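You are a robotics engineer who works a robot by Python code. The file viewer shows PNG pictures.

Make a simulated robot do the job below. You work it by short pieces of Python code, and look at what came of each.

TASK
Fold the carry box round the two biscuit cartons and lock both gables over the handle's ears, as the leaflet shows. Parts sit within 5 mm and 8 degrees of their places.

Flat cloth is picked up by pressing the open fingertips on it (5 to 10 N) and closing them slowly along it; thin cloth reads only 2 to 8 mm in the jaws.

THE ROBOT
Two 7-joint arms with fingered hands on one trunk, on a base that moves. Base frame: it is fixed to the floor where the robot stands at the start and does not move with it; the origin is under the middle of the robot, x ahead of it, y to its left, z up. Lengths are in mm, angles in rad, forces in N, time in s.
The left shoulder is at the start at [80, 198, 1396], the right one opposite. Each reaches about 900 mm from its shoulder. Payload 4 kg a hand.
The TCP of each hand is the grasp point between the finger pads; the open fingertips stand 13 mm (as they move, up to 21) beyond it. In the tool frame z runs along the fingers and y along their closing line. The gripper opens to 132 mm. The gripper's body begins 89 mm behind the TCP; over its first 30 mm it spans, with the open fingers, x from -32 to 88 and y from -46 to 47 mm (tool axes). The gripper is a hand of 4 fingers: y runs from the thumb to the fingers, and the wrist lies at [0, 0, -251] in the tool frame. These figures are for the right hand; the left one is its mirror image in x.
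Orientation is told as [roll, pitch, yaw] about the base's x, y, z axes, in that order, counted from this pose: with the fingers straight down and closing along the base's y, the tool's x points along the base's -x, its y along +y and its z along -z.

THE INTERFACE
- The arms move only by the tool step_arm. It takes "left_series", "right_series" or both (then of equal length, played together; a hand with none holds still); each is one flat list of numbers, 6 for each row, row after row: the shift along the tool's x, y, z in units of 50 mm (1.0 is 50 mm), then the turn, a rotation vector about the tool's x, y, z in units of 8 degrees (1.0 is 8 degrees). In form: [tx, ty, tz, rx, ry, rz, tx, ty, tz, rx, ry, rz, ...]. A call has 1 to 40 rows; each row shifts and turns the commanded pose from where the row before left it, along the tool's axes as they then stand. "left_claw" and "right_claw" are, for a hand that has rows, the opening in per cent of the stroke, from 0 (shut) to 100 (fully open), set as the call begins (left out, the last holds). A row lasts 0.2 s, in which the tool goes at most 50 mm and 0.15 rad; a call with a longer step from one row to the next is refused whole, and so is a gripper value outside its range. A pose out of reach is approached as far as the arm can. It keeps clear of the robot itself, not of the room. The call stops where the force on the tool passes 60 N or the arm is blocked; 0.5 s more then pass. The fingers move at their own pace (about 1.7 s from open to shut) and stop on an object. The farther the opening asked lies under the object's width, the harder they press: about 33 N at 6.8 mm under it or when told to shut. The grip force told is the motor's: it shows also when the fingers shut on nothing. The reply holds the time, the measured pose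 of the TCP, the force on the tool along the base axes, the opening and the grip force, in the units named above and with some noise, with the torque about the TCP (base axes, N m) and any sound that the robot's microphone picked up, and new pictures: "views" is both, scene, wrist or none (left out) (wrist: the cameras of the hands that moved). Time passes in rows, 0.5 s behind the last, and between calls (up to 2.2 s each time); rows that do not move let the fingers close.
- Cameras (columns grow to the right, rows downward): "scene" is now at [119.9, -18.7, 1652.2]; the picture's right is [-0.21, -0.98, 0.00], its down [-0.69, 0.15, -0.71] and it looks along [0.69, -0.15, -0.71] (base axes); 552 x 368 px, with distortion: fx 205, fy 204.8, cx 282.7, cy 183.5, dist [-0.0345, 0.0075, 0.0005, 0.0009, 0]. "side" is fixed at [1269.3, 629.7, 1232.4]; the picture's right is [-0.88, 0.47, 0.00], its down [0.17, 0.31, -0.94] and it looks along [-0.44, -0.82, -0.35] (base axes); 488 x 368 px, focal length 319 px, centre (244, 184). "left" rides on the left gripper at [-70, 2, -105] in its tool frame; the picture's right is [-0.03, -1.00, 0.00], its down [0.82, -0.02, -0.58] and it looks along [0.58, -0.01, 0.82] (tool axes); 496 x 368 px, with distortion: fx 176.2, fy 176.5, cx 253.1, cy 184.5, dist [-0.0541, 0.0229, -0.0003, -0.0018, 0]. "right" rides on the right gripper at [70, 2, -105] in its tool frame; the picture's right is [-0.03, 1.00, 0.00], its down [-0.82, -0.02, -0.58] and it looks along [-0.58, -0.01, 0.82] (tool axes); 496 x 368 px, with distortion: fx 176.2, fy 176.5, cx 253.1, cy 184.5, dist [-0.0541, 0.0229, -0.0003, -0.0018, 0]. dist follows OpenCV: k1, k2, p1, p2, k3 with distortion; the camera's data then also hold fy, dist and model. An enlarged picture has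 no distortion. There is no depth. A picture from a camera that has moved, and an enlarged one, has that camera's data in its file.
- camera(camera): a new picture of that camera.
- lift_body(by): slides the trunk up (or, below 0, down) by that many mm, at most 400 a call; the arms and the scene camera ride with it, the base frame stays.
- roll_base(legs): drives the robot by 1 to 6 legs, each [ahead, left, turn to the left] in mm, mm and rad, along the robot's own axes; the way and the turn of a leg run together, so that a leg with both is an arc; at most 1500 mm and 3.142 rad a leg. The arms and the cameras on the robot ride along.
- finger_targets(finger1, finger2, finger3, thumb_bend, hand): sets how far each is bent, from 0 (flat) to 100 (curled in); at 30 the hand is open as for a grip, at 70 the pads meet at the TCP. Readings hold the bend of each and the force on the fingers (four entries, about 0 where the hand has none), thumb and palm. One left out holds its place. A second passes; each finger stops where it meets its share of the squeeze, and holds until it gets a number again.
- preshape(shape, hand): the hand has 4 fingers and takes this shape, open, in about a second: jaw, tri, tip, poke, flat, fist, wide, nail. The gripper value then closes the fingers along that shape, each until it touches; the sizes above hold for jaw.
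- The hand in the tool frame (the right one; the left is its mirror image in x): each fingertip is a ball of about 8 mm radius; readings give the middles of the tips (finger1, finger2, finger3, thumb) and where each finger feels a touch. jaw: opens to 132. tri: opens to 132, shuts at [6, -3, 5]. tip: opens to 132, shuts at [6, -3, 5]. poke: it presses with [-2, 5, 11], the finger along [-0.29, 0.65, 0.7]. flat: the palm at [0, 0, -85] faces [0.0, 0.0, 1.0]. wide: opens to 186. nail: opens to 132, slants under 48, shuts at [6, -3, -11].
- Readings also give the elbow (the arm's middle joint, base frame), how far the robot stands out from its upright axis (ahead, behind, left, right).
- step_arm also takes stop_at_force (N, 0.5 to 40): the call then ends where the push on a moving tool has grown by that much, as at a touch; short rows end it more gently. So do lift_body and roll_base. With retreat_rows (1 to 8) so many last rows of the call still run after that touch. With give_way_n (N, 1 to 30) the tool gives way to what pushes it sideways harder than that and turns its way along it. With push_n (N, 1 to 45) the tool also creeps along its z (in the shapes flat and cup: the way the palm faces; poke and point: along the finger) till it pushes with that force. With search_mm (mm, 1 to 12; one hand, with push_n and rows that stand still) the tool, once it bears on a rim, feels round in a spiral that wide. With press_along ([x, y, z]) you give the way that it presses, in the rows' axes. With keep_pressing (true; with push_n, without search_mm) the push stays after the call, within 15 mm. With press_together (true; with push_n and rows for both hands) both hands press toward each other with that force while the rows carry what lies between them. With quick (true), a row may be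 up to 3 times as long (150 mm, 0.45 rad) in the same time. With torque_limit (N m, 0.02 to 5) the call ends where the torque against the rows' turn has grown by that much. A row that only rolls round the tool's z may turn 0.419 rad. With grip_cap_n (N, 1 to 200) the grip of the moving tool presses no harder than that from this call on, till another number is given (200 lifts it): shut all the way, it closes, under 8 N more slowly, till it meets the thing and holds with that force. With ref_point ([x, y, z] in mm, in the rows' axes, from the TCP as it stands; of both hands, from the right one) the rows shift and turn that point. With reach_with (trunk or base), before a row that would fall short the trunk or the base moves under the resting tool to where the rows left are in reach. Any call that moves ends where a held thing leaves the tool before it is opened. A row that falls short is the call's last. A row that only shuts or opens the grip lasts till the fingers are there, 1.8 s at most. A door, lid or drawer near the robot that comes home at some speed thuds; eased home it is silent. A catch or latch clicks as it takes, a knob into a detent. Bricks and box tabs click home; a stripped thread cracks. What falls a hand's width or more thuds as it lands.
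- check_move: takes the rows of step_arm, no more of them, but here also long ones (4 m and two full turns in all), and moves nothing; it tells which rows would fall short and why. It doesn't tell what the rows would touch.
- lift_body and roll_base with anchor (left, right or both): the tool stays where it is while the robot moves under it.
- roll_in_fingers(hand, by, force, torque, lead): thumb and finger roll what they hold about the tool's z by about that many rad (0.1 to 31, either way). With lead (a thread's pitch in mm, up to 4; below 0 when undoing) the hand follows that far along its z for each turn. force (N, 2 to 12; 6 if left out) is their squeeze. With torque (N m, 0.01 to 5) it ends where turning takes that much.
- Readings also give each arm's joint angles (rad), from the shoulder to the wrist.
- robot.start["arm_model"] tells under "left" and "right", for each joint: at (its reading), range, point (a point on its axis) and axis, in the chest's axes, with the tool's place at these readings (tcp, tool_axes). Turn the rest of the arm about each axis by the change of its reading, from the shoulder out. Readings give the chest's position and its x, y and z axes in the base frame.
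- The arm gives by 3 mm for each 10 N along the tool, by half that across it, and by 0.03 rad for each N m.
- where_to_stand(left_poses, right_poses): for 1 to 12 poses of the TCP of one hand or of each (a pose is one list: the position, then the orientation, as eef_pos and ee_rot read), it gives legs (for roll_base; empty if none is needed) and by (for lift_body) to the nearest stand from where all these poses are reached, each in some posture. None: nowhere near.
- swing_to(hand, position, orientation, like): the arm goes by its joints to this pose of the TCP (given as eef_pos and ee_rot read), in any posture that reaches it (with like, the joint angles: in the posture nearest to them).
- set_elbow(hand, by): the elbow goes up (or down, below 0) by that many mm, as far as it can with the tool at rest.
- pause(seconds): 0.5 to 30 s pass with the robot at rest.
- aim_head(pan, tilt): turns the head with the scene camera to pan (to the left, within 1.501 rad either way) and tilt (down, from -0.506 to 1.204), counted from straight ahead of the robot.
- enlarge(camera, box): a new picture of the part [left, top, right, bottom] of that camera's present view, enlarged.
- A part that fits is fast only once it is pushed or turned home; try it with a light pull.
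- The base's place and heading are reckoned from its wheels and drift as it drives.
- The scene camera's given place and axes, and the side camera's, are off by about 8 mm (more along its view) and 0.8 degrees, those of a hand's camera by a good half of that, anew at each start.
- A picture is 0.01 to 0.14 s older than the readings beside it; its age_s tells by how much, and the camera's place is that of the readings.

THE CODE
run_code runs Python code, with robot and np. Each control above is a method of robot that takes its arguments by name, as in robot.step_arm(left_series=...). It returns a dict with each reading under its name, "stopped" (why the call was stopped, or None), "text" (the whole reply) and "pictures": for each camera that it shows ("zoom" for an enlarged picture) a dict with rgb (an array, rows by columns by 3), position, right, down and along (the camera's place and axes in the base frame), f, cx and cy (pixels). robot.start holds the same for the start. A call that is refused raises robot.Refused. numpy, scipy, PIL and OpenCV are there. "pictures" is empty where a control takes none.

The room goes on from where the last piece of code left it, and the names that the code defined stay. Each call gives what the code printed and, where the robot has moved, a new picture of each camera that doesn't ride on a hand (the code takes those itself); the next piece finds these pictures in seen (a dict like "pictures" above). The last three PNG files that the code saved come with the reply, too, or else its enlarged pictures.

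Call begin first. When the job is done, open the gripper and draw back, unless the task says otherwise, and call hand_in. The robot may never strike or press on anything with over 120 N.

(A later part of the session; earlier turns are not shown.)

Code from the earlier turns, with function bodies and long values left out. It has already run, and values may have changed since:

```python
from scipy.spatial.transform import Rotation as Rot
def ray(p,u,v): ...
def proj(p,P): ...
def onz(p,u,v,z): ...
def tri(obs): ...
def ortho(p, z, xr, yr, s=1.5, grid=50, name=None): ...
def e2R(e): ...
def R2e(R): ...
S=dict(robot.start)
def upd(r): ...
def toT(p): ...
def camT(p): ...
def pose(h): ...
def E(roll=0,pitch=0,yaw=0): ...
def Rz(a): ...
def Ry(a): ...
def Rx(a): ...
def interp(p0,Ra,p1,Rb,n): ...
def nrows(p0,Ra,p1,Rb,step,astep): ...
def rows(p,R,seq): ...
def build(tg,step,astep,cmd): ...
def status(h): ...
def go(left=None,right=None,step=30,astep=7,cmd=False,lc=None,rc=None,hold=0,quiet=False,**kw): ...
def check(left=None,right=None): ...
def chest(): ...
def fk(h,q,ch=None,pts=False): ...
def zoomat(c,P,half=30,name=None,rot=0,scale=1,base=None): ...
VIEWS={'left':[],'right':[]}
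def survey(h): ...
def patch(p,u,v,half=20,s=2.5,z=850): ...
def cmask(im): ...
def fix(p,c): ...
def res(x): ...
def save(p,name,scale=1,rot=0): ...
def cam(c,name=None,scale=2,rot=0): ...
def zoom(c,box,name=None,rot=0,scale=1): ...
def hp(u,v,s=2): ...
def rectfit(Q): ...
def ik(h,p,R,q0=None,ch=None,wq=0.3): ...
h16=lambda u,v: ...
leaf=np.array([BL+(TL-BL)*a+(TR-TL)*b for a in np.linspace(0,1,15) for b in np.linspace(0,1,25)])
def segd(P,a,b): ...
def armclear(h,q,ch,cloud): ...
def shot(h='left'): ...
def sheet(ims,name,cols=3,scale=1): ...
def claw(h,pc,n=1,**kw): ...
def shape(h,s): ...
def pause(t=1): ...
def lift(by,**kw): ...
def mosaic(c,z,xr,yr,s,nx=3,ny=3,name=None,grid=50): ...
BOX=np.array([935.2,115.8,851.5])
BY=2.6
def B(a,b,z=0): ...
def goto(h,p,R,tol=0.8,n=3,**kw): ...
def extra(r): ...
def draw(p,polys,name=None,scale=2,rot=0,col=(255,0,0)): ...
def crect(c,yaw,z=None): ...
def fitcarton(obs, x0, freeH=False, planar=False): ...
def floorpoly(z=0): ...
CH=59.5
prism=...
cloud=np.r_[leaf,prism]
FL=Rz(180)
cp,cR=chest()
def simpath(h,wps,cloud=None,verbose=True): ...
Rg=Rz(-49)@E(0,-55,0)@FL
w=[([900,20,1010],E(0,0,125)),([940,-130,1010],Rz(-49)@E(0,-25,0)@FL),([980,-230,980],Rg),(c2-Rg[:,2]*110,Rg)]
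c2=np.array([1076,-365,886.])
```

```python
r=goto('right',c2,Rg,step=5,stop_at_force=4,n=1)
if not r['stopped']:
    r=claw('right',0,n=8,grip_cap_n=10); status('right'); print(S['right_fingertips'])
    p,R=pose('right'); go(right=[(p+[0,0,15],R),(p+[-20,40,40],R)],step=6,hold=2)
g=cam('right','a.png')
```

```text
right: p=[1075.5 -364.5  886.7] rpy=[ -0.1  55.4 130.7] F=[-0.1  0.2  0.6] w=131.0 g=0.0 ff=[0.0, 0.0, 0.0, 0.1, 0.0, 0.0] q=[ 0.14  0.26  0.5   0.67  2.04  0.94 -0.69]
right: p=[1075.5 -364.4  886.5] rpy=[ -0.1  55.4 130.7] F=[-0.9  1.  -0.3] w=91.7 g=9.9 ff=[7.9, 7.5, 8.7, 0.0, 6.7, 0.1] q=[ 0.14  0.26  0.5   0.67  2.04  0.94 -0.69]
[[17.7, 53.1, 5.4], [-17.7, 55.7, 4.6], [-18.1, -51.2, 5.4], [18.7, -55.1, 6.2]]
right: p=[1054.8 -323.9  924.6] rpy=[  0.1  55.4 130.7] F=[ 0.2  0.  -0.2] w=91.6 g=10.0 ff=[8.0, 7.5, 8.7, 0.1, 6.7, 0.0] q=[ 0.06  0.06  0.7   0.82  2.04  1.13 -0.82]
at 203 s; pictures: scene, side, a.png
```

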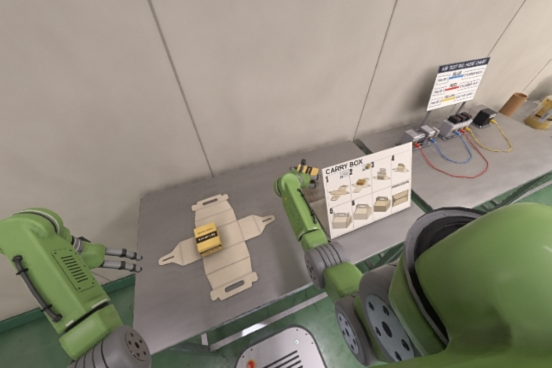

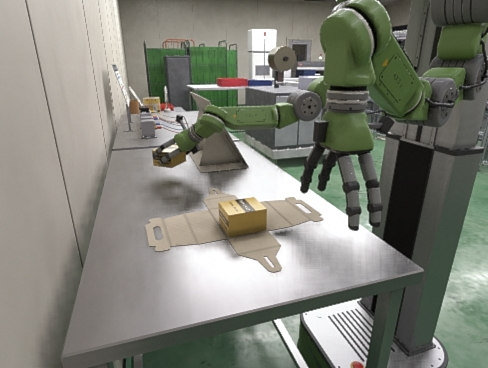

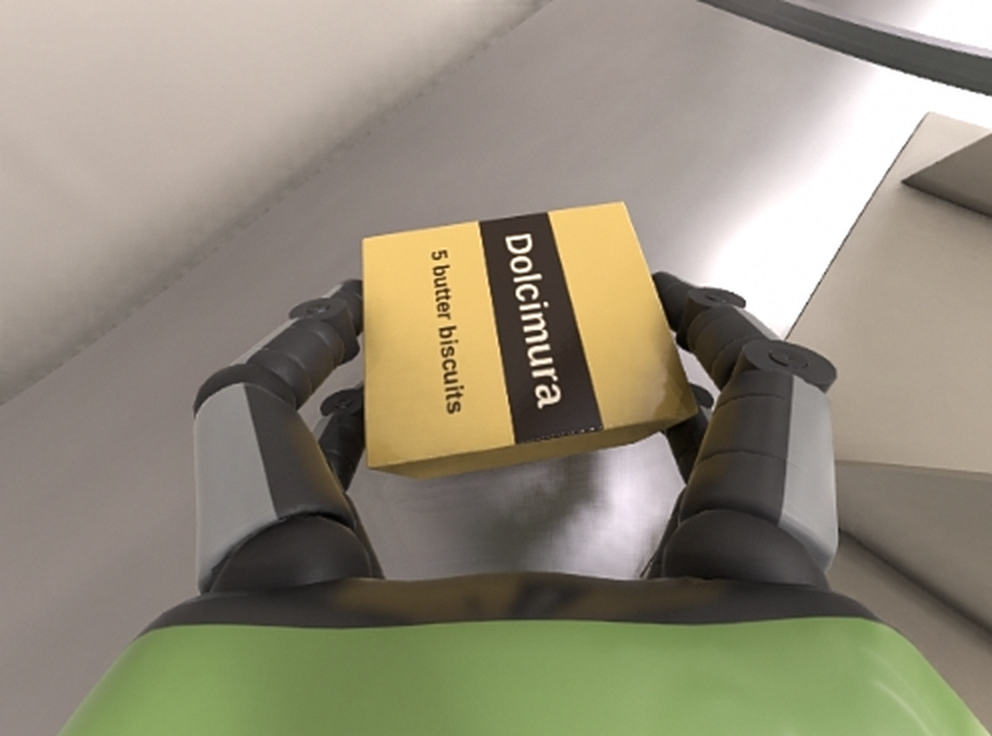

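```python
p,R=pose('right')
obs=[(g,(1,-1,1),hp(361,238)),(g,(-1,-1,1),hp(624,201)),(g,(-1,1,1),hp(697,414)),(g,(1,1,1),hp(368,468)),(g,(1,1,0),hp(419,480))]
x=fitcarton(obs,[p[0],p[1],p[2]+24,0,0,49.3])
off2=R.T@(x[:3]-p); Rc2=R.T@Rot.from_euler('xyz',x[3:6],degrees=True).as_matrix()
Rp2=Rz(BY+180)@Rc2.T; tp2=B(0,-41,CH)-Rp2@off2; print(tp2,np.degrees(R2e(Rp2)),Rp2[:,2])
w=[([1010,-160,955],R),([1000,-50,965],Rz(49)@R),([970,20,965],Rz(95)@R),(tp2+[0,-15,50],Rp2)]
simpath('right',w+[(tp2,Rp2)],cloud); check(right=w+[(tp2,Rp2)])
```

```text
fit [1054.53 -326.66  947.65   -0.67   -0.59   48.98   59.5 ] rms 0.25
[935.14  72.93 887.95] [  1.23  54.82 -94.67] [ 0.09  0.81 -0.58]
maxerr 63.8 clear [234  99  59  96] q_end [-0.31  0.35 -0.21  1.81  2.86  1.87 -3.  ] max dq 1.16
right hand would fall short: row 6, 7, 8, 9, 10, 11 (row 6: joint 5 at its end (1 is at the shoulder); short by 6.0 mm and 0.052 rad; another posture of the arm reaches the last pose; with reach_with the robot looks for a place from which the rows are in reach)
right fingertips at the last pose, as now bent (base frame): [[988.0, -95.0, 903.0], [985.0, -116.0, 873.0], [882.0, -87.0, 872.0], [884.0, -64.0, 902.0]]
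at 203 s; pictures: scene, side
```

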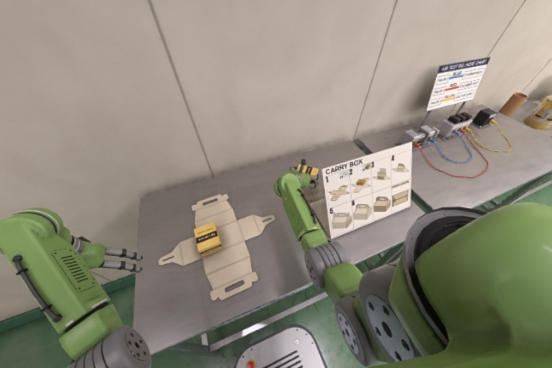

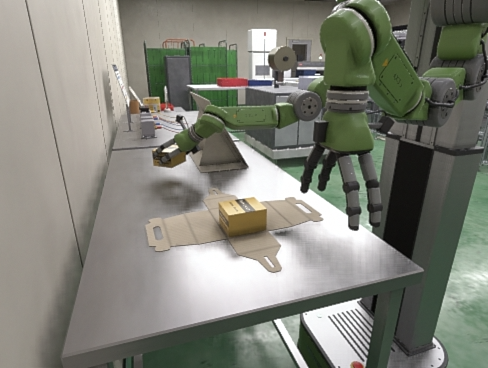

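```python
Rq=Rz(60)@Rc2.T; tq=np.array([1035,-170,850+CH])-Rq@off2
w=[([1035,-230,935],R),(tq+[0,0,12],Rq)]
simpath('right',w,cloud)
go(right=w,step=12,astep=4)
r=go(right=(tq+[0,0,-6],Rq),step=1.5,stop_at_force=2.5)
if r['stopped']:
    claw('right',100,n=6)
    p,R=pose('right'); go(right=[(p-R[:,2]*60+[0,0,20],R),(p-R[:,2]*60+[0,0,70],R)],step=10)
g=cam('right'); draw(g,[crect([1035,-170,909.5],60)],'a.png');
```

```text
maxerr 0.0 clear [231  95  59  95] q_end [-0.24 -0.06  0.71  0.89  1.95  1.21 -0.74] max dq 0.06
right: p=[1032.4 -167.3  900.8] rpy=[  0.9  54.4 142.6] F=[-0.4 -0.3 -0.9] w=91.6 g=10.0 ff=[7.9, 7.5, 8.8, 0.1, 6.7, 0.1] q=[-0.24 -0.08  0.71  0.94  1.97  1.23 -0.78]
  STOP: stopped in row 12 (right hand): the force on the tool changed by as much as was asked; the commanded pose now lies on the row's line, as far along as the tool got
right: p=[1034.7 -167.4  887.2] rpy=[  1.2  55.2 142.8] F=[-0.1 -0.6  0.4] w=91.5 g=10.3 ff=[8.0, 7.6, 8.6, 0.0, 7.0, 0.1] q=[-0.24 -0.05  0.67  0.91  1.95  1.19 -0.72]
right: p=[ 995.8 -134.5  991.7] rpy=[  1.5  54.9 143.2] F=[-0.  -0.4  0.3] w=132.1 g=0.0 ff=[0.1, 0.1, 0.1, 0.0, 0.0, 0.0] q=[-0.34 -0.26  0.96  1.13  1.88  1.53 -1.01]
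at 216 s; pictures: scene, side, a.png
```

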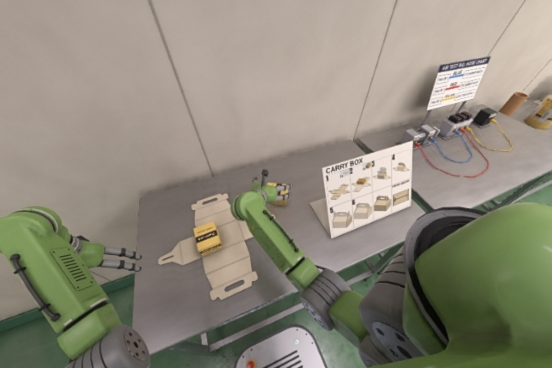

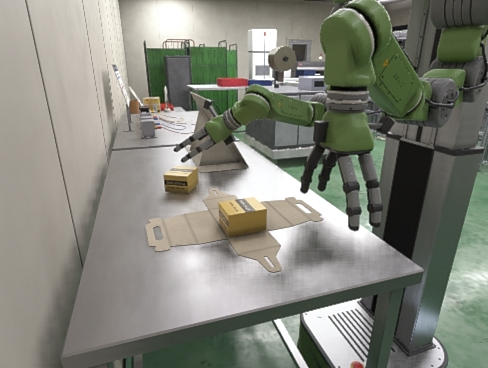

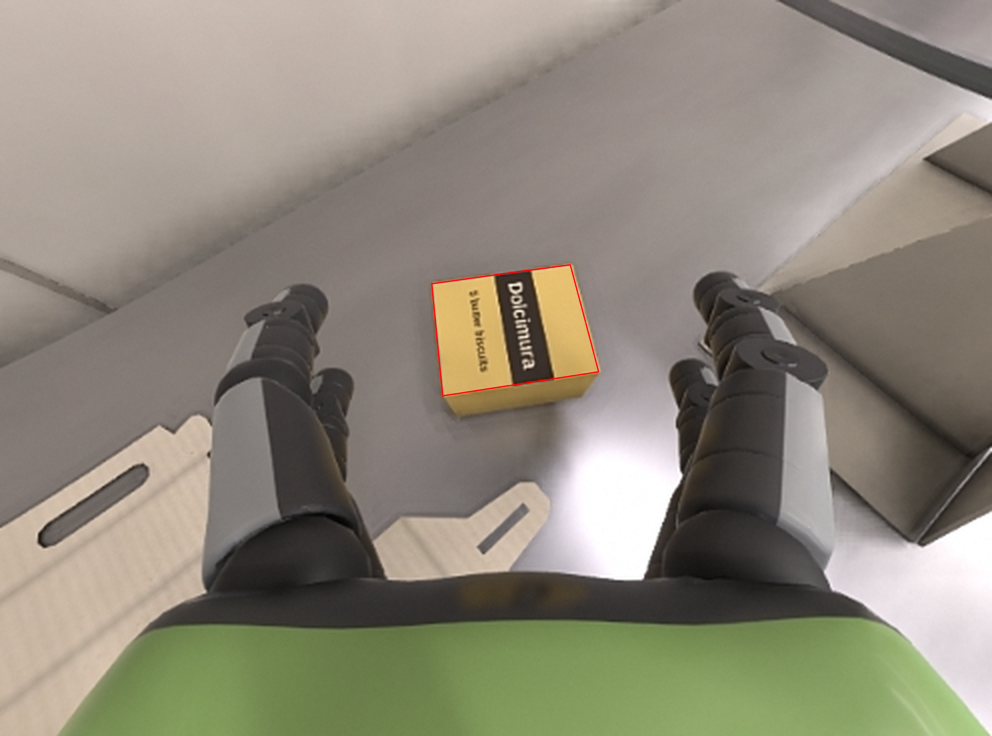

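```python
w=[([1020,-160,990],E(0,0,150)),([1035,-170,950],E(0,0,150))]
simpath('right',w,cloud)
go(right=w,step=15,astep=5)
goto('right',np.array([1035,-170,945.]),E(0,0,150))
draw(cam('right'),[crect([1035,-170,909.5],60)],'a.png');
r=goto('right',np.array([1035,-170,887.]),E(0,0,150),step=5,stop_at_force=4,n=1)
if not r['stopped']:
    r=claw('right',0,n=8,grip_cap_n=10); status('right'); print(S['right_fingertips'])
    p,R=pose('right'); go(right=(p+[0,0,45],R),step=8,hold=2)
g=cam('right','b.png')
```

```text
maxerr 0.0 clear [183 104 128 158] q_end [ 0.05  0.62  0.65  0.39  2.46  2.04 -1.78] max dq 0.17
right: p=[1037.8 -173.5  948.6] rpy=[ -0.2  -0.1 149.8] F=[ 0.5  0.7 -0.2] w=132.1 g=0.2 ff=[0.0, 0.0, 0.1, 0.0, 0.1, 0.0] q=[ 0.06  0.6   0.67  0.39  2.46  2.04 -1.78]
right: p=[1036.  -169.4  945.4] rpy=[ -0.1  -0.1 150.2] F=[-0.2  1.1  0.6] w=132.1 g=0.1 ff=[0.0, 0.0, 0.0, 0.1, 0.0, 0.0] q=[ 0.05  0.59  0.67  0.39  2.46  2.04 -1.78]
right: p=[1035.7 -169.5  887.2] rpy=[  0.   -0.1 150.2] F=[ 0.9  0.5 -0.2] w=132.1 g=0.0 ff=[0.0, 0.0, 0.0, 0.1, 0.0, 0.0] q=[ 0.05  0.65  0.48  0.4   2.56  1.85 -1.69]
right: p=[1035.9 -169.8  887.2] rpy=[ -0.1  -0.1 150.2] F=[ 0.1  0.2 -0.3] w=89.9 g=10.5 ff=[8.5, 8.4, 9.0, 0.0, 8.2, 0.2] q=[ 0.05  0.65  0.48  0.4   2.56  1.85 -1.69]
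[[18.7, 53.5, 5.0], [-17.7, 52.8, 4.8], [-17.6, -53.9, 5.8], [17.8, -53.3, 4.9]]
right: p=[1035.7 -169.3  932.7] rpy=[ -0.1   0.1 150.2] F=[ 0.   0.4 -1.1] w=89.9 g=10.2 ff=[8.5, 8.6, 9.1, 0.0, 8.1, 0.0] q=[ 0.05  0.6   0.63  0.4   2.48  2.   -1.77]
at 230 s; pictures: scene, side, a.png, b.png
```

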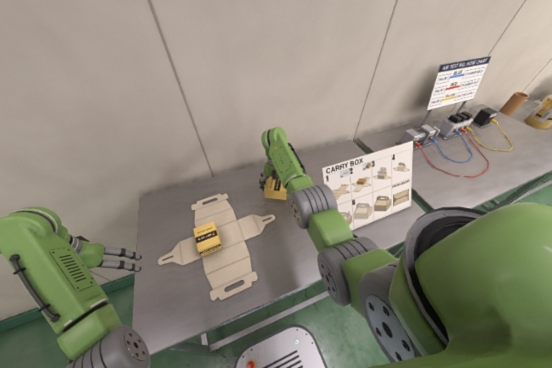

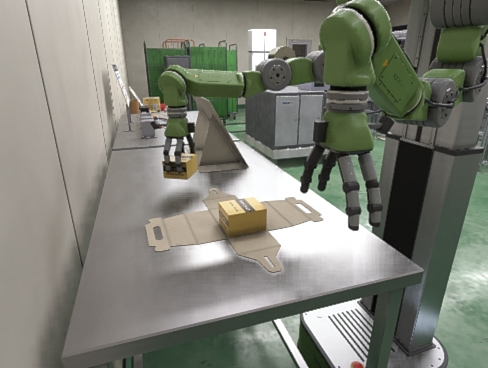

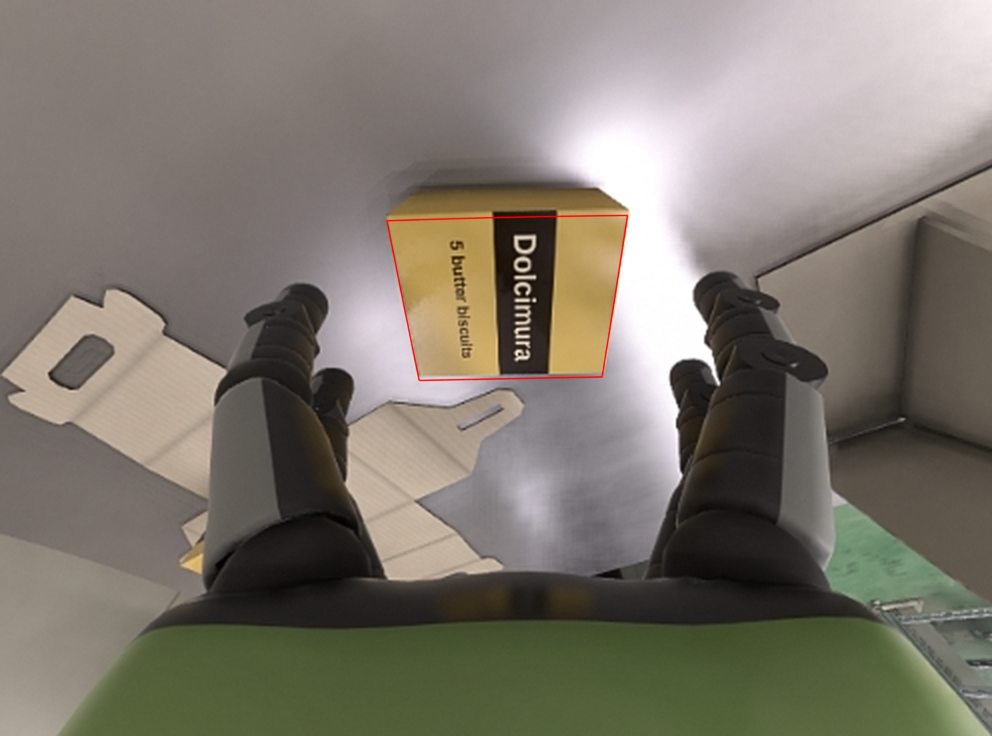

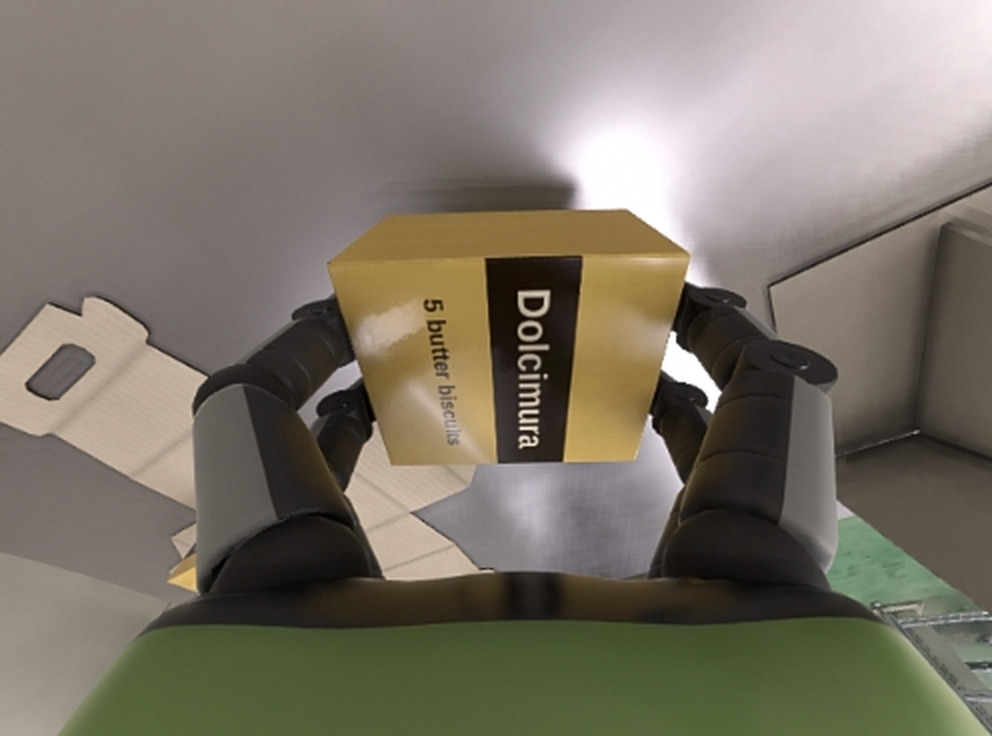

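```python
p,R=pose('right'); yy=np.degrees(R2e(R)[2])+90
obs=[(g,(-1,1,1),hp(329,263)),(g,(1,1,1),hp(691,253)),(g,(1,-1,1),hp(636,460)),(g,(-1,-1,1),hp(392,464)),(g,(-1,1,0),hp(390,215)),(g,(1,1,0),hp(628,208))]
x=fitcarton(obs,[p[0],p[1],p[2]+24,0,0,yy])
off2=R.T@(x[:3]-p); dy2=(x[5]-yy+180)%360-180; print(off2,dy2)
Rp=E(0,0,BY+90-dy2); tp=B(0,-41,CH)-Rp@off2
go(right=[([980,-60,935],E(0,0,110)),(tp+[0,-20,25],Rp)],step=15,astep=5)
goto('right',tp+[0,-6,8],Rp,step=4,stop_at_force=3)
draw(cam('right'),[floorpoly(),crect(B(0,-41,0),BY),crect(B(0,41,CH),BY)],'a.png');
```

```text
fit [1036.9  -172.1   954.35   -0.26   -0.3   240.41   59.5 ] rms 0.16
[  2.43   1.82 -21.65] 0.23764995621610296
right: p=[937.7  56.1 914. ] rpy=[ 0.   0.  92.2] F=[ 0.3  0.8 -1.2] w=89.8 g=10.2 ff=[8.7, 8.5, 9.0, 0.0, 8.1, 0.0] q=[-0.39  0.28  0.7   0.79  2.35  2.22 -0.44]
right: p=[939.5  70.8 896.1] rpy=[-0.1 -0.1 92.2] F=[-0.5  0.4 -1. ] w=89.8 g=10.3 ff=[8.6, 8.5, 9.0, 0.1, 8.0, 0.0] q=[-0.41  0.33  0.63  0.78  2.4   2.14 -0.37]
at 238 s; pictures: scene, side, a.png
```

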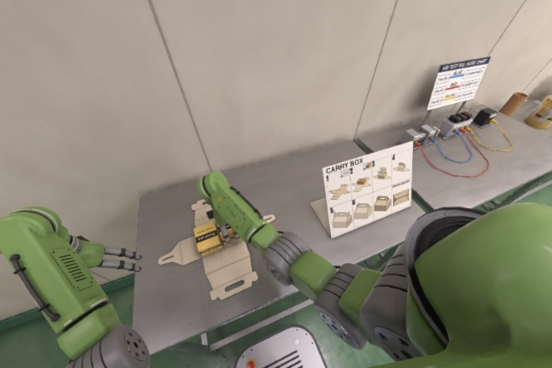

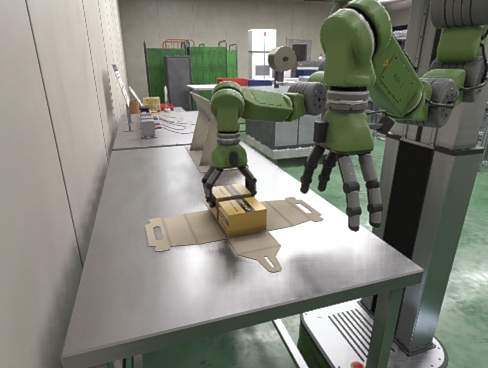

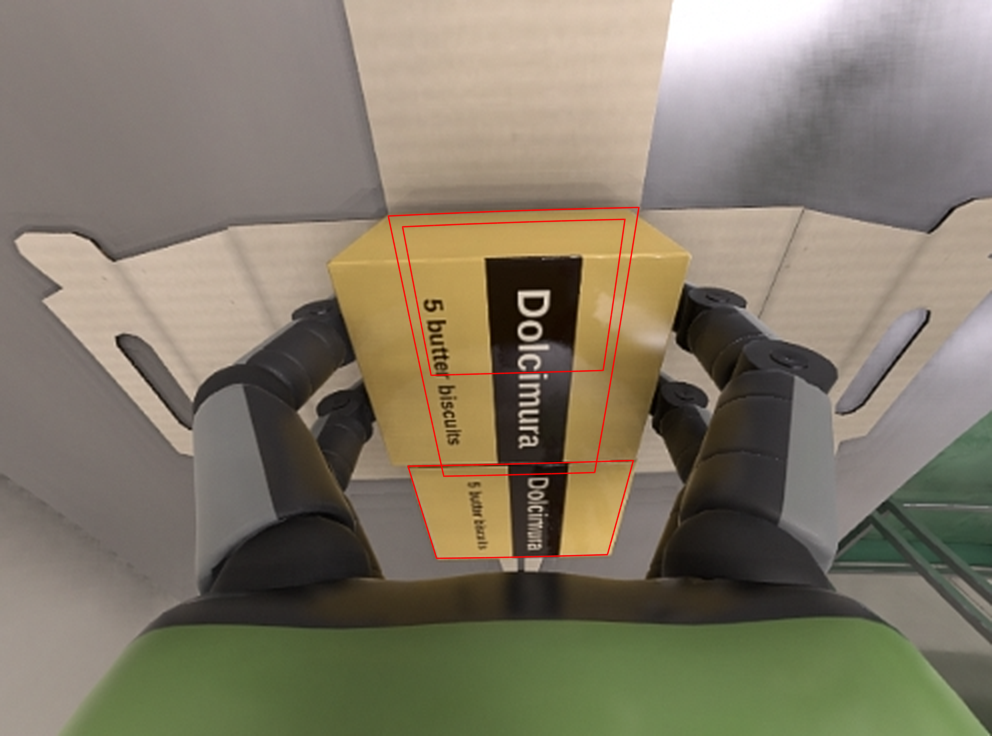

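```python
tp=B(-0.8,-41,CH)-Rp@off2
goto('right',tp+[0,0,2.5],Rp,step=2,stop_at_force=3,tol=0.6)
r=go(right=(tp+[0,0,-5],Rp),step=1,stop_at_force=2.5)
p,R=pose('right'); print(Rz(-BY)@(p+R@off2-BOX))
claw('right',92,n=6)
p,R=pose('right'); go(right=(p+[0,0,70],R),step=8)
go(right=(B(0,40,150),R),step=15,rc=100)
g=zoomat('right',[B(0,0,30)],95); draw(g,[floorpoly(),crect(B(0,41,CH),BY),crect(B(0,-41,CH),BY)],'a.png');
```

```text
right: p=[936.8  77.3 891. ] rpy=[-0.1  0.2 92.1] F=[ 0.5 -0.2 -1.3] w=89.8 g=9.9 ff=[8.5, 8.5, 9.1, 0.1, 8.0, 0.0] q=[-0.43  0.34  0.61  0.78  2.41  2.12 -0.34]
  STOP: stopped in row 6 (right hand): the force on the tool changed by as much as was asked; the commanded pose now lies on the row's line, as far along as the tool got
right: p=[936.7  77.5 889.6] rpy=[ 0.1  0.3 92.6] F=[ 0.4 -0.  -1.2] w=89.8 g=9.8 ff=[8.8, 8.7, 9.1, 0.0, 8.1, 0.0] q=[-0.43  0.34  0.6   0.77  2.41  2.11 -0.35]
[ -2.05 -40.68  59.77]
right: p=[937.6  76.4 959. ] rpy=[ 0.3  0.  92.8] F=[-0.1 -0.6  0.5] w=120.5 g=0.0 ff=[0.0, 0.1, 0.1, 0.0, 0.0, 0.0] q=[-0.43  0.32  0.79  0.75  2.26  2.36 -0.5 ]
right: p=[ 932.3  157.5 1002. ] rpy=[-0.1  0.3 92.6] F=[-0.5 -0.5  0.1] w=131.1 g=0.0 ff=[0.0, 0.0, 0.0, 0.0, 0.0, 0.0] q=[-0.56  0.51  0.72  0.65  2.22  2.4  -0.4 ]
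at 250 s; pictures: scene, side, a.png
```

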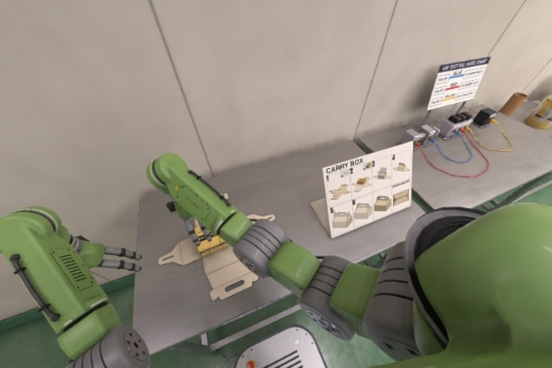

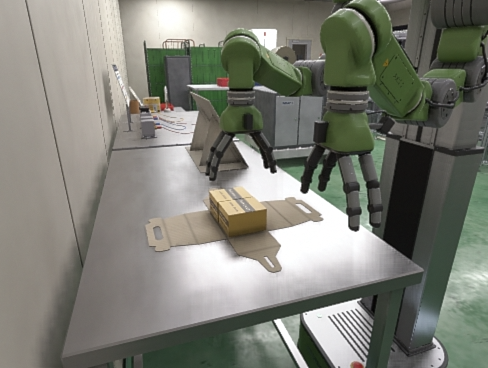

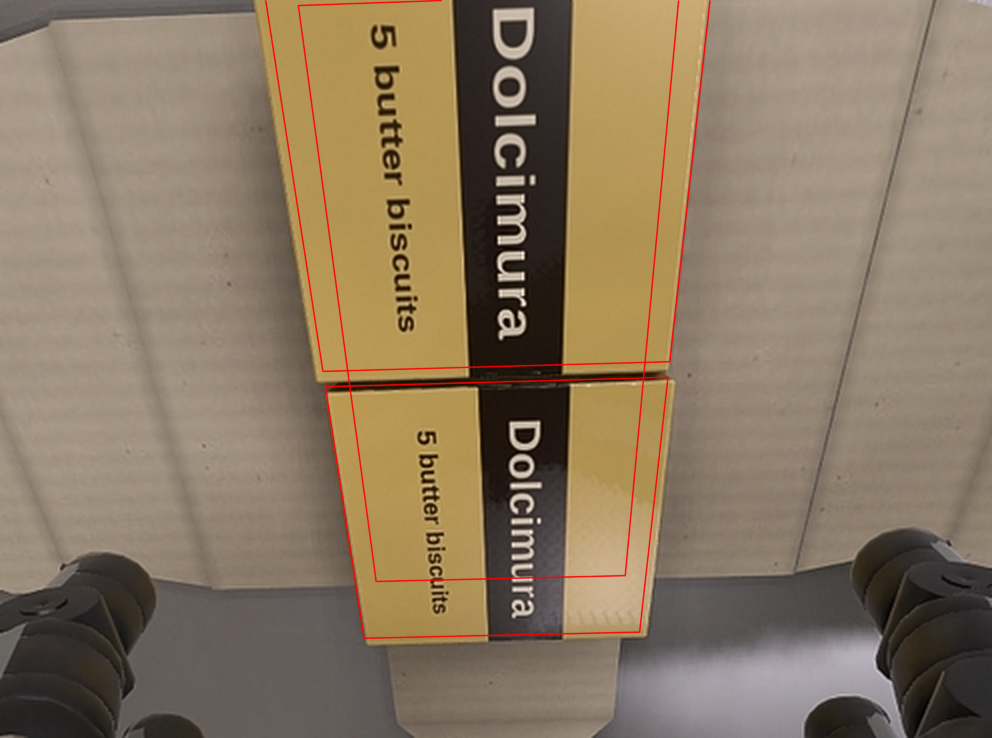

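```python
go(right=(B(0,-75,120),E(0,0,92.6)),step=20)
for i in range(3): pause(0.5); status('right')
rr=robot.camera(camera='right'); print([k for k in rr if k!='pictures'])
g=zoomat('right',[B(0,-60,20)],70); draw(g,[floorpoly(),crect(B(0,-41,0),BY),crect(B(0,-41,CH),BY)],'a.png');
go(left=(B(0,170,140),E(0,0,92.6)),right=(B(0,-200,150),E(0,0,92.6)),step=20)
for i in range(3): pause(0.5); status('left')
g2=zoomat('left',[B(0,60,20)],60); draw(g2,[floorpoly(),crect(B(0,41,0),BY),crect(B(0,41,CH),BY)],'b.png');
```

```text
right: p=[939.1  39.7 970.2] rpy=[-0.4 -0.3 92.8] F=[-0.1  0.5  0.1] w=131.1 g=0.0 ff=[0.0, 0.0, 0.0, 0.1, 0.1, 0.0] q=[-0.36  0.23  0.89  0.78  2.22  2.42 -0.61]
right: p=[938.9  40.2 970.2] rpy=[-0.3 -0.2 92.6] F=[-0.3 -0.7 -0.1] w=131.1 g=0.1 ff=[0.1, 0.0, 0.1, 0.0, 0.0, 0.0] q=[-0.36  0.23  0.89  0.78  2.22  2.42 -0.61]
right: p=[939.   40.2 970.3] rpy=[-0.3 -0.2 92.6] F=[-0.7 -0.3  0.3] w=131.1 g=0.0 ff=[0.0, 0.1, 0.0, 0.0, 0.0, 0.0] q=[-0.36  0.23  0.89  0.78  2.22  2.42 -0.61]
right: p=[939.   40.2 970.3] rpy=[-0.3 -0.2 92.6] F=[ 0.3 -0.1  0.6] w=131.1 g=0.0 ff=[0.1, 0.1, 0.1, 0.0, 0.1, 0.0] q=[-0.36  0.23  0.89  0.78  2.22  2.42 -0.61]
['stopped', 'text', 'taken']
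left: p=[927.7 285.  988.8] rpy=[-0.1  0.1 92.7] F=[-0.7 -0.  -0.2] w=132.0 g=0.1 ff=[0.0, 0.0, 0.0, 0.0, 0.1, 0.0] q=[ 0.06 -0.04  1.27  0.64  2.24  2.38 -0.91]
right: p=[ 945.2  -85.7 1001.1] rpy=[ 0.1  0.2 92.5] F=[ 0.7 -0.3  0.7] w=131.2 g=0.1 ff=[0.1, 0.0, 0.0, 0.1, 0.0, 0.1] q=[-0.11  0.11  1.05  0.78  2.13  2.53 -0.94]
left: p=[927.8 285.  988.8] rpy=[-0.1  0.1 92.7] F=[-0.1 -0.2  0. ] w=132.0 g=0.1 ff=[0.1, 0.1, 0.0, 0.2, 0.1, 0.0] q=[ 0.06 -0.04  1.27  0.64  2.24  2.38 -0.91]
left: p=[927.7 285.  988.9] rpy=[-0.1  0.1 92.7] F=[ 0.1  0.  -0.3] w=132.0 g=0.0 ff=[0.0, 0.1, 0.1, 0.0, 0.0, 0.0] q=[ 0.06 -0.04  1.27  0.64  2.24  2.38 -0.91]
left: p=[927.7 285.  988.9] rpy=[-0.1  0.1 92.7] F=[-0.2  0.2  0.4] w=132.0 g=0.0 ff=[0.0, 0.1, 0.0, 0.0, 0.0, 0.0] q=[ 0.06 -0.04  1.27  0.64  2.24  2.38 -0.91]
at 258 s; pictures: scene, side, a.png, b.png
```

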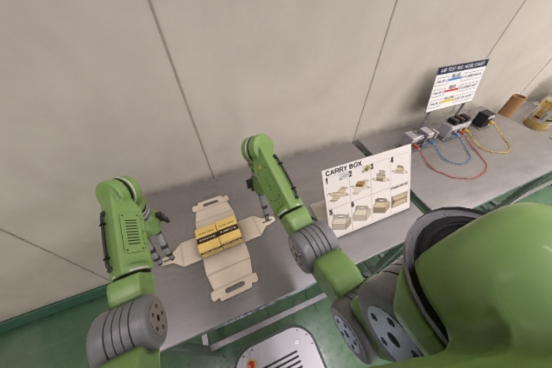

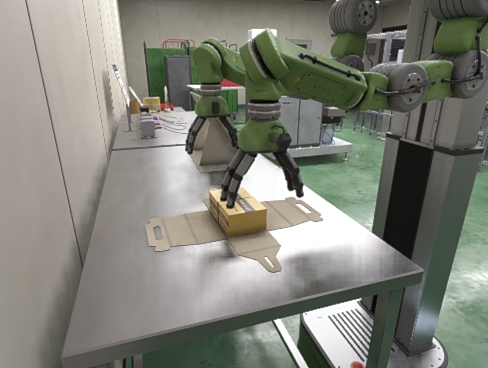

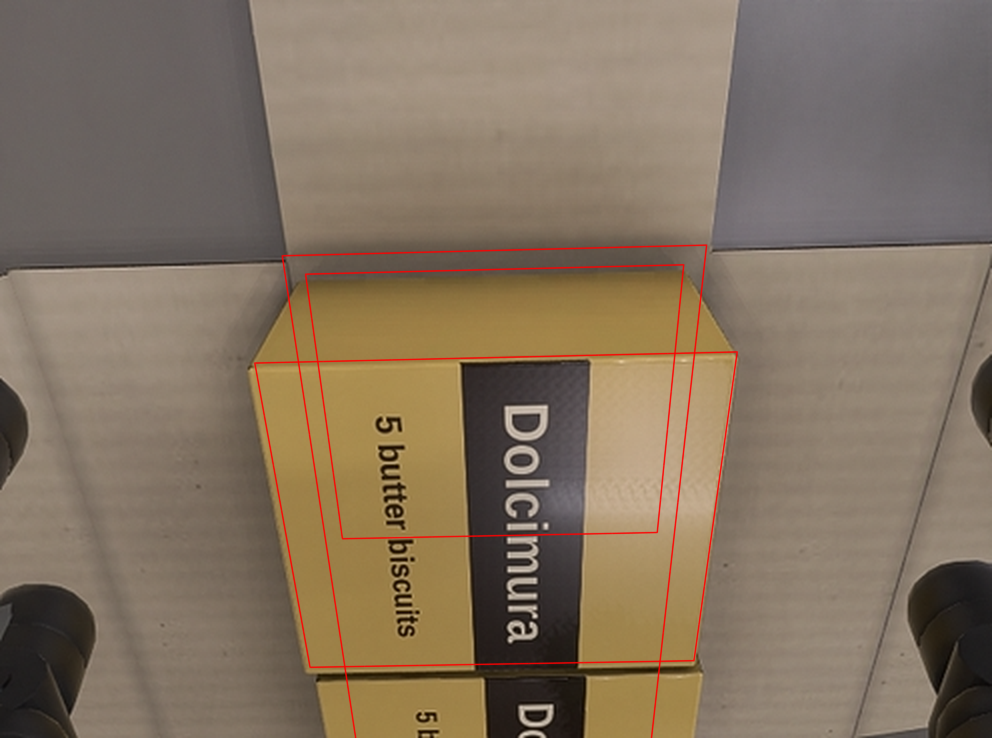

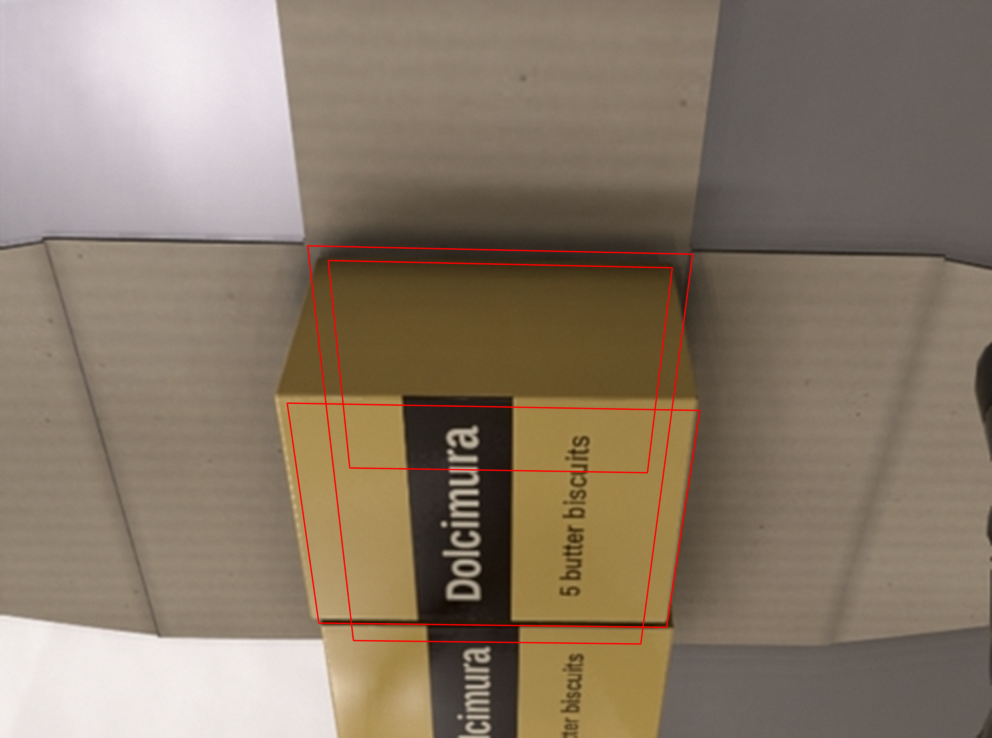

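```python
for h in VIEWS:
    for w in VIEWS[h]: print(h, w['tR'].T@(w['base']['position']-w['tp']))
for h in ('left','right'):
    b=camT(robot.camera(camera=h)['pictures'][h]); p,R=pose(h); print(h,R.T@(b['position']-p), b['age_s'])
print(rr['text'],rr['taken'])
```

```text
left [ -69.8     2.7  -104.67]
left [ -69.76    2.6  -106.03]
left [ -70.93    1.79 -106.03]
left [ -68.53    1.82 -105.14]
left [ -68.78    1.52 -104.53]
right [  68.16    0.86 -104.57]
right [  69.69    2.61 -105.17]
right [  69.27    1.6  -104.07]
right [  69.75    3.   -104.31]
right [  70.39    1.55 -105.35]
right [  68.17    0.74 -105.53]
right [  69.55    2.9  -104.48]
right [  69.84    1.53 -104.49]
left [ -68.5     1.25 -105.77] 0.029
right [  68.67    1.2  -105.89] 0.051
taken
at 258 s; pictures: none, as the robot has not moved
```

```python
cp,cR=chest(); print(cp)
for cu in (870,):
  for cz in (1360,1280,1220):
    ch=(np.array([cp[0],cp[1],cz]),cR)
    for h,b in(('left',96),('right',-96)):
        for a in(-198,198):
            for yaw in (90,):
                q,e,ea=ik(h,np.array([cu+a,110+b,852.]),E(0,0,yaw),ch=ch); P=fk(h,q,ch,True)[2]
                print(cu,cz,h,a,yaw,round(e),round(ea),q,P[2],P[3])
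```

```text
[ 384.13   60.06 1377.5 ]
870 1360 left -198 90 0 0 [-0.24 -0.97  1.04  1.63  2.42  2.1  -0.48] [ 327.41  290.5  1265.  ] [ 373.8   279.07 1100.02]
870 1360 left 198 90 6 2 [-0.08  1.17 -0.21  0.33  2.71  1.49 -0.35] [ 615.72  244.5  1293.94] [ 773.06  231.11 1226.38]
870 1360 right -198 90 0 0 [-0.62 -0.67  0.8   1.67  2.32  2.27 -0.2 ] [ 377.01 -198.18 1228.38] [ 424.31 -164.01 1066.83]
870 1360 right 198 90 13 4 [-0.25  1.17 -0.21  0.33  2.73  1.44 -0.17] [ 611.53 -100.04 1294.58] [ 764.95  -61.67 1227.53]
870 1280 left -198 90 0 0 [-0.24 -1.04  1.2   1.75  2.18  2.46 -0.72] [ 320.87  292.13 1195.67] [ 381.15  277.29 1035.52]
870 1280 left 198 90 0 0 [-0.08  0.94  0.24  0.35  2.55  1.86 -0.5 ] [ 597.31  246.05 1181.38] [ 765.83  231.72 1151.47]
870 1280 right -198 90 0 0 [-0.62 -0.75  1.03  1.72  2.    2.7  -0.52] [ 368.97 -203.99 1156.86] [ 435.43 -156.04 1005.89]
870 1280 right 198 90 1 0 [-0.25  1.29 -0.21  0.33  2.63  1.69 -0.27] [ 618.22  -98.37 1234.11] [ 778.54  -58.27 1187.29]
870 1220 left -198 90 0 0 [-0.24 -1.15  1.43  1.75  1.94  2.75 -0.96] [ 312.85  294.12 1151.84] [ 391.12  274.87 1000.17]
870 1220 left 198 90 0 0 [-0.08  0.88  0.44  0.36  2.44  2.07 -0.61] [ 591.07  246.58 1113.29] [ 762.07  232.03 1106.43]
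870 1220 right -198 90 0 0 [-0.62 -0.95  1.44  1.57  1.84  2.86 -0.67] [ 350.22 -217.51 1123.23] [ 439.66 -153.02  991.53]
870 1220 right 198 90 0 0 [-0.25  1.08  0.16  0.4   2.48  2.01 -0.42] [ 605.01 -101.66 1140.57] [ 770.31  -60.32 1118.88]
at 258 s; pictures: none, as the robot has not moved
```

```python
go(left=(B(0,150,170),E(0,0,92.6)),right=(B(0,-150,170),E(0,0,92.6)),lc=40,rc=40,step=20)
lift(-70)
Rv=E(0,0,92.6)
go(left=(B(0,124,30),Rv),right=(B(0,-124,30),Rv),step=12)
for h,b in(('left',124),('right',-124)):
    r=go(**{h:(B(0,b,8),Rv)},step=2,stop_at_force=2)
cam('left','a.png'); cam('right','b.png');
```

```text
left: p=[ 929.4  266.5 1023.7] rpy=[-0.1 -0.1 92.7] F=[-0.2  0.4 -0.4] w=89.7 g=0.0 ff=[0.0, 0.0, 0.0, 0.0, 0.0, 0.0] q=[ 0.02 -0.04  1.37  0.6   2.17  2.49 -0.95]
right: p=[ 942.6  -33.2 1021.2] rpy=[-0.1 -0.2 92.5] F=[ 0.5 -0.3 -0.5] w=86.1 g=0.1 ff=[0.0, 0.0, 0.0, 0.0, 0.1, 0.1] q=[-0.22  0.14  1.08  0.76  2.09  2.59 -0.89]
chest [ 384.53   59.02 1309.2 ]
left: p=[928.6 240.7 881.8] rpy=[-0.1  0.1 92.7] F=[0.  0.  0.8] w=52.5 g=0.0 ff=[0.1, 0.0, 0.0, 0.0, 0.1, 0.1] q=[-0.04 -0.03  1.12  0.72  2.31  2.28 -0.74]
right: p=[939.5  -8.1 881.7] rpy=[ 0.1 -0.2 92.6] F=[ 0.5  0.2 -0.2] w=53.4 g=0.1 ff=[0.0, 0.0, 0.0, 0.0, 0.1, 0.0] q=[-0.27  0.19  0.79  0.88  2.26  2.37 -0.66]
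  STOP: stopped in row 10 (left hand): the force on the tool changed by as much as was asked; the commanded pose now lies on the row's line, as far along as the tool got
left: p=[929.4 238.5 866.9] rpy=[ 0.1  0.1 92.7] F=[-0.  -0.4  0.3] w=52.9 g=0.0 ff=[0.0, 0.0, 0.1, 0.0, 0.0, 0.0] q=[-0.04 -0.02  1.07  0.74  2.34  2.24 -0.71]
  STOP: stopped in row 11 (right hand): the force on the tool changed by as much as was asked; the commanded pose now lies on the row's line, as far along as the tool got
right: p=[939.3  -9.1 867.3] rpy=[ 0.1 -0.1 92.6] F=[ 0.7  0.1 -0.5] w=53.7 g=0.1 ff=[0.0, 0.1, 0.0, 0.0, 0.0, 0.0] q=[-0.26  0.2   0.74  0.89  2.3   2.31 -0.63]
at 268 s; pictures: scene, side, a.png, b.png
```

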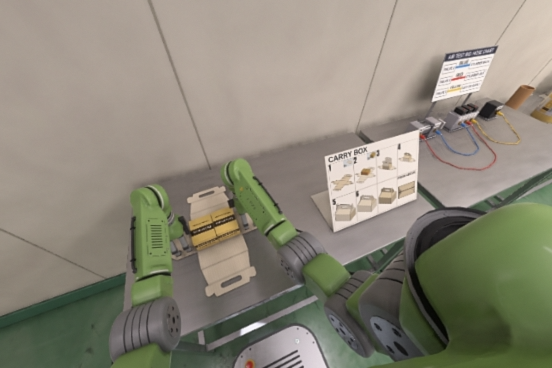

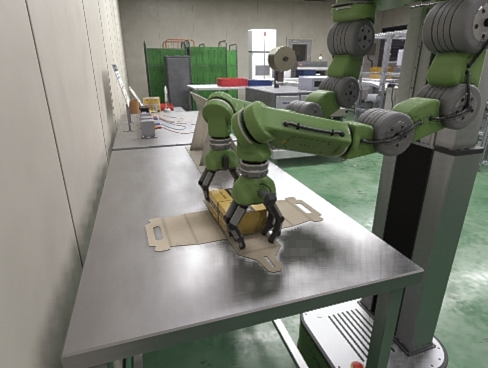

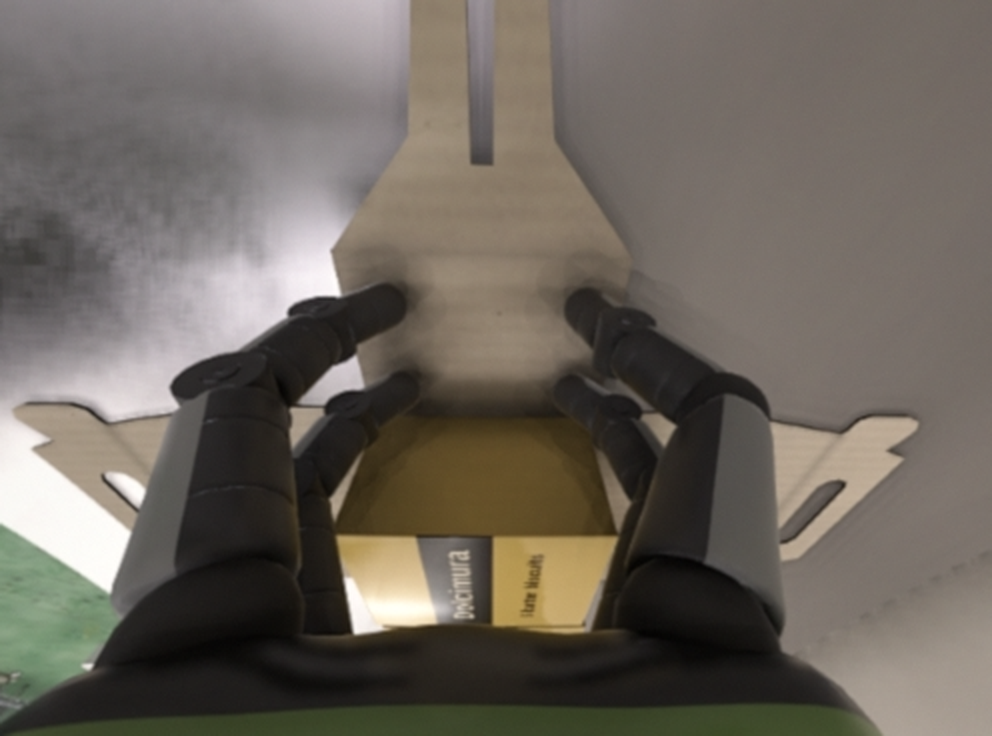

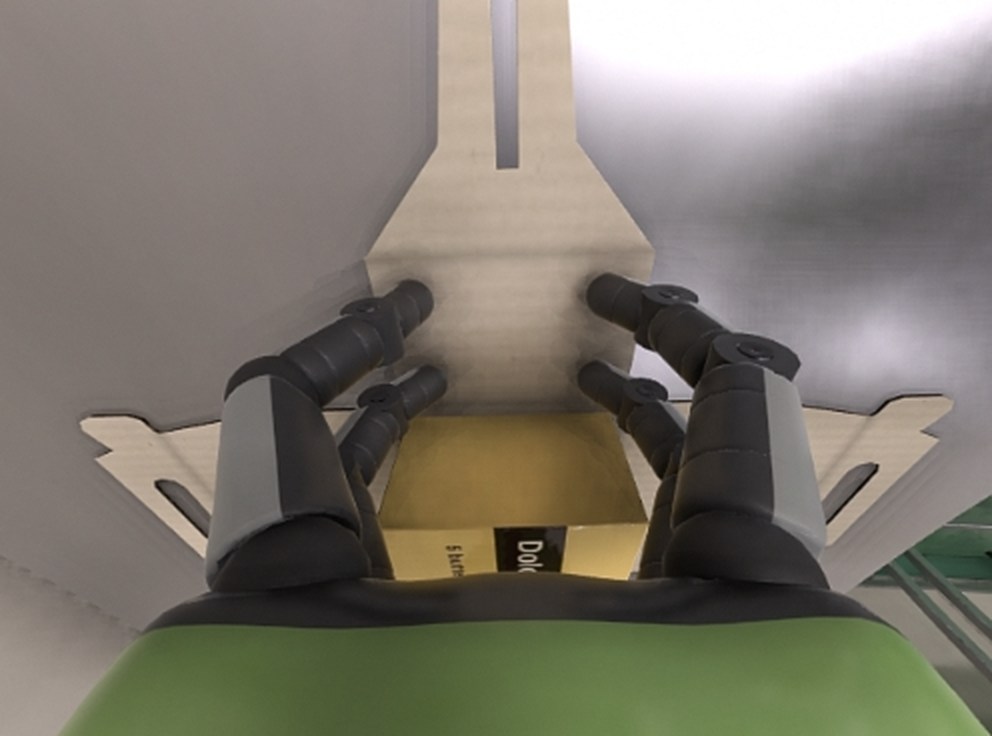

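```python
pl,Rl=pose('left'); pr,Rr=pose('right')
go(left=(pl,Rl),right=(pr,Rr),hold=6,push_n=8)
pl,Rl=pose('left'); pr,Rr=pose('right')
def mv(p,R,d,dy): return (BOX+Rz(dy)@(p-BOX)+d, Rz(dy)@R)
go(left=mv(pl,Rl,[-35,0,0],-1.3),right=mv(pr,Rr,[-35,0,0],-1.3),step=3,push_n=8)
cam('left','a.png'); cam('right','b.png');
```

```text
left: p=[929.4 238.2 865.4] rpy=[ 0.1  0.1 92.7] F=[-1.8  1.3  7.6] w=53.0 g=0.0 ff=[2.6, 2.5, 1.9, 0.1, 0.1, 0.0] q=[-0.04 -0.01  1.06  0.73  2.35  2.23 -0.71]
right: p=[938.9  -8.9 867. ] rpy=[ 0.1 -0.2 92.6] F=[ 0.2 -0.3  8.5] w=53.7 g=0.0 ff=[5.3, 0.2, 2.8, 0.0, 0.0, 0.1] q=[-0.26  0.21  0.74  0.88  2.3   2.31 -0.62]
left: p=[898.7 239.8 865. ] rpy=[-0.7 -0.1 91.8] F=[-1.5  0.5  8. ] w=50.9 g=0.0 ff=[0.6, 0.0, 5.4, 0.1, 1.6, 0.0] q=[-0.04 -0.18  1.15  0.84  2.33  2.26 -0.74]
right: p=[903.9  -7.5 865.2] rpy=[-0.7 -0.1 91.2] F=[1.4 0.1 6.6] w=52.7 g=0.1 ff=[0.6, 0.0, 5.7, 0.1, 0.9, 0.0] q=[-0.29  0.03  0.83  1.01  2.26  2.37 -0.62]
at 273 s; pictures: scene, side, a.png, b.png
```

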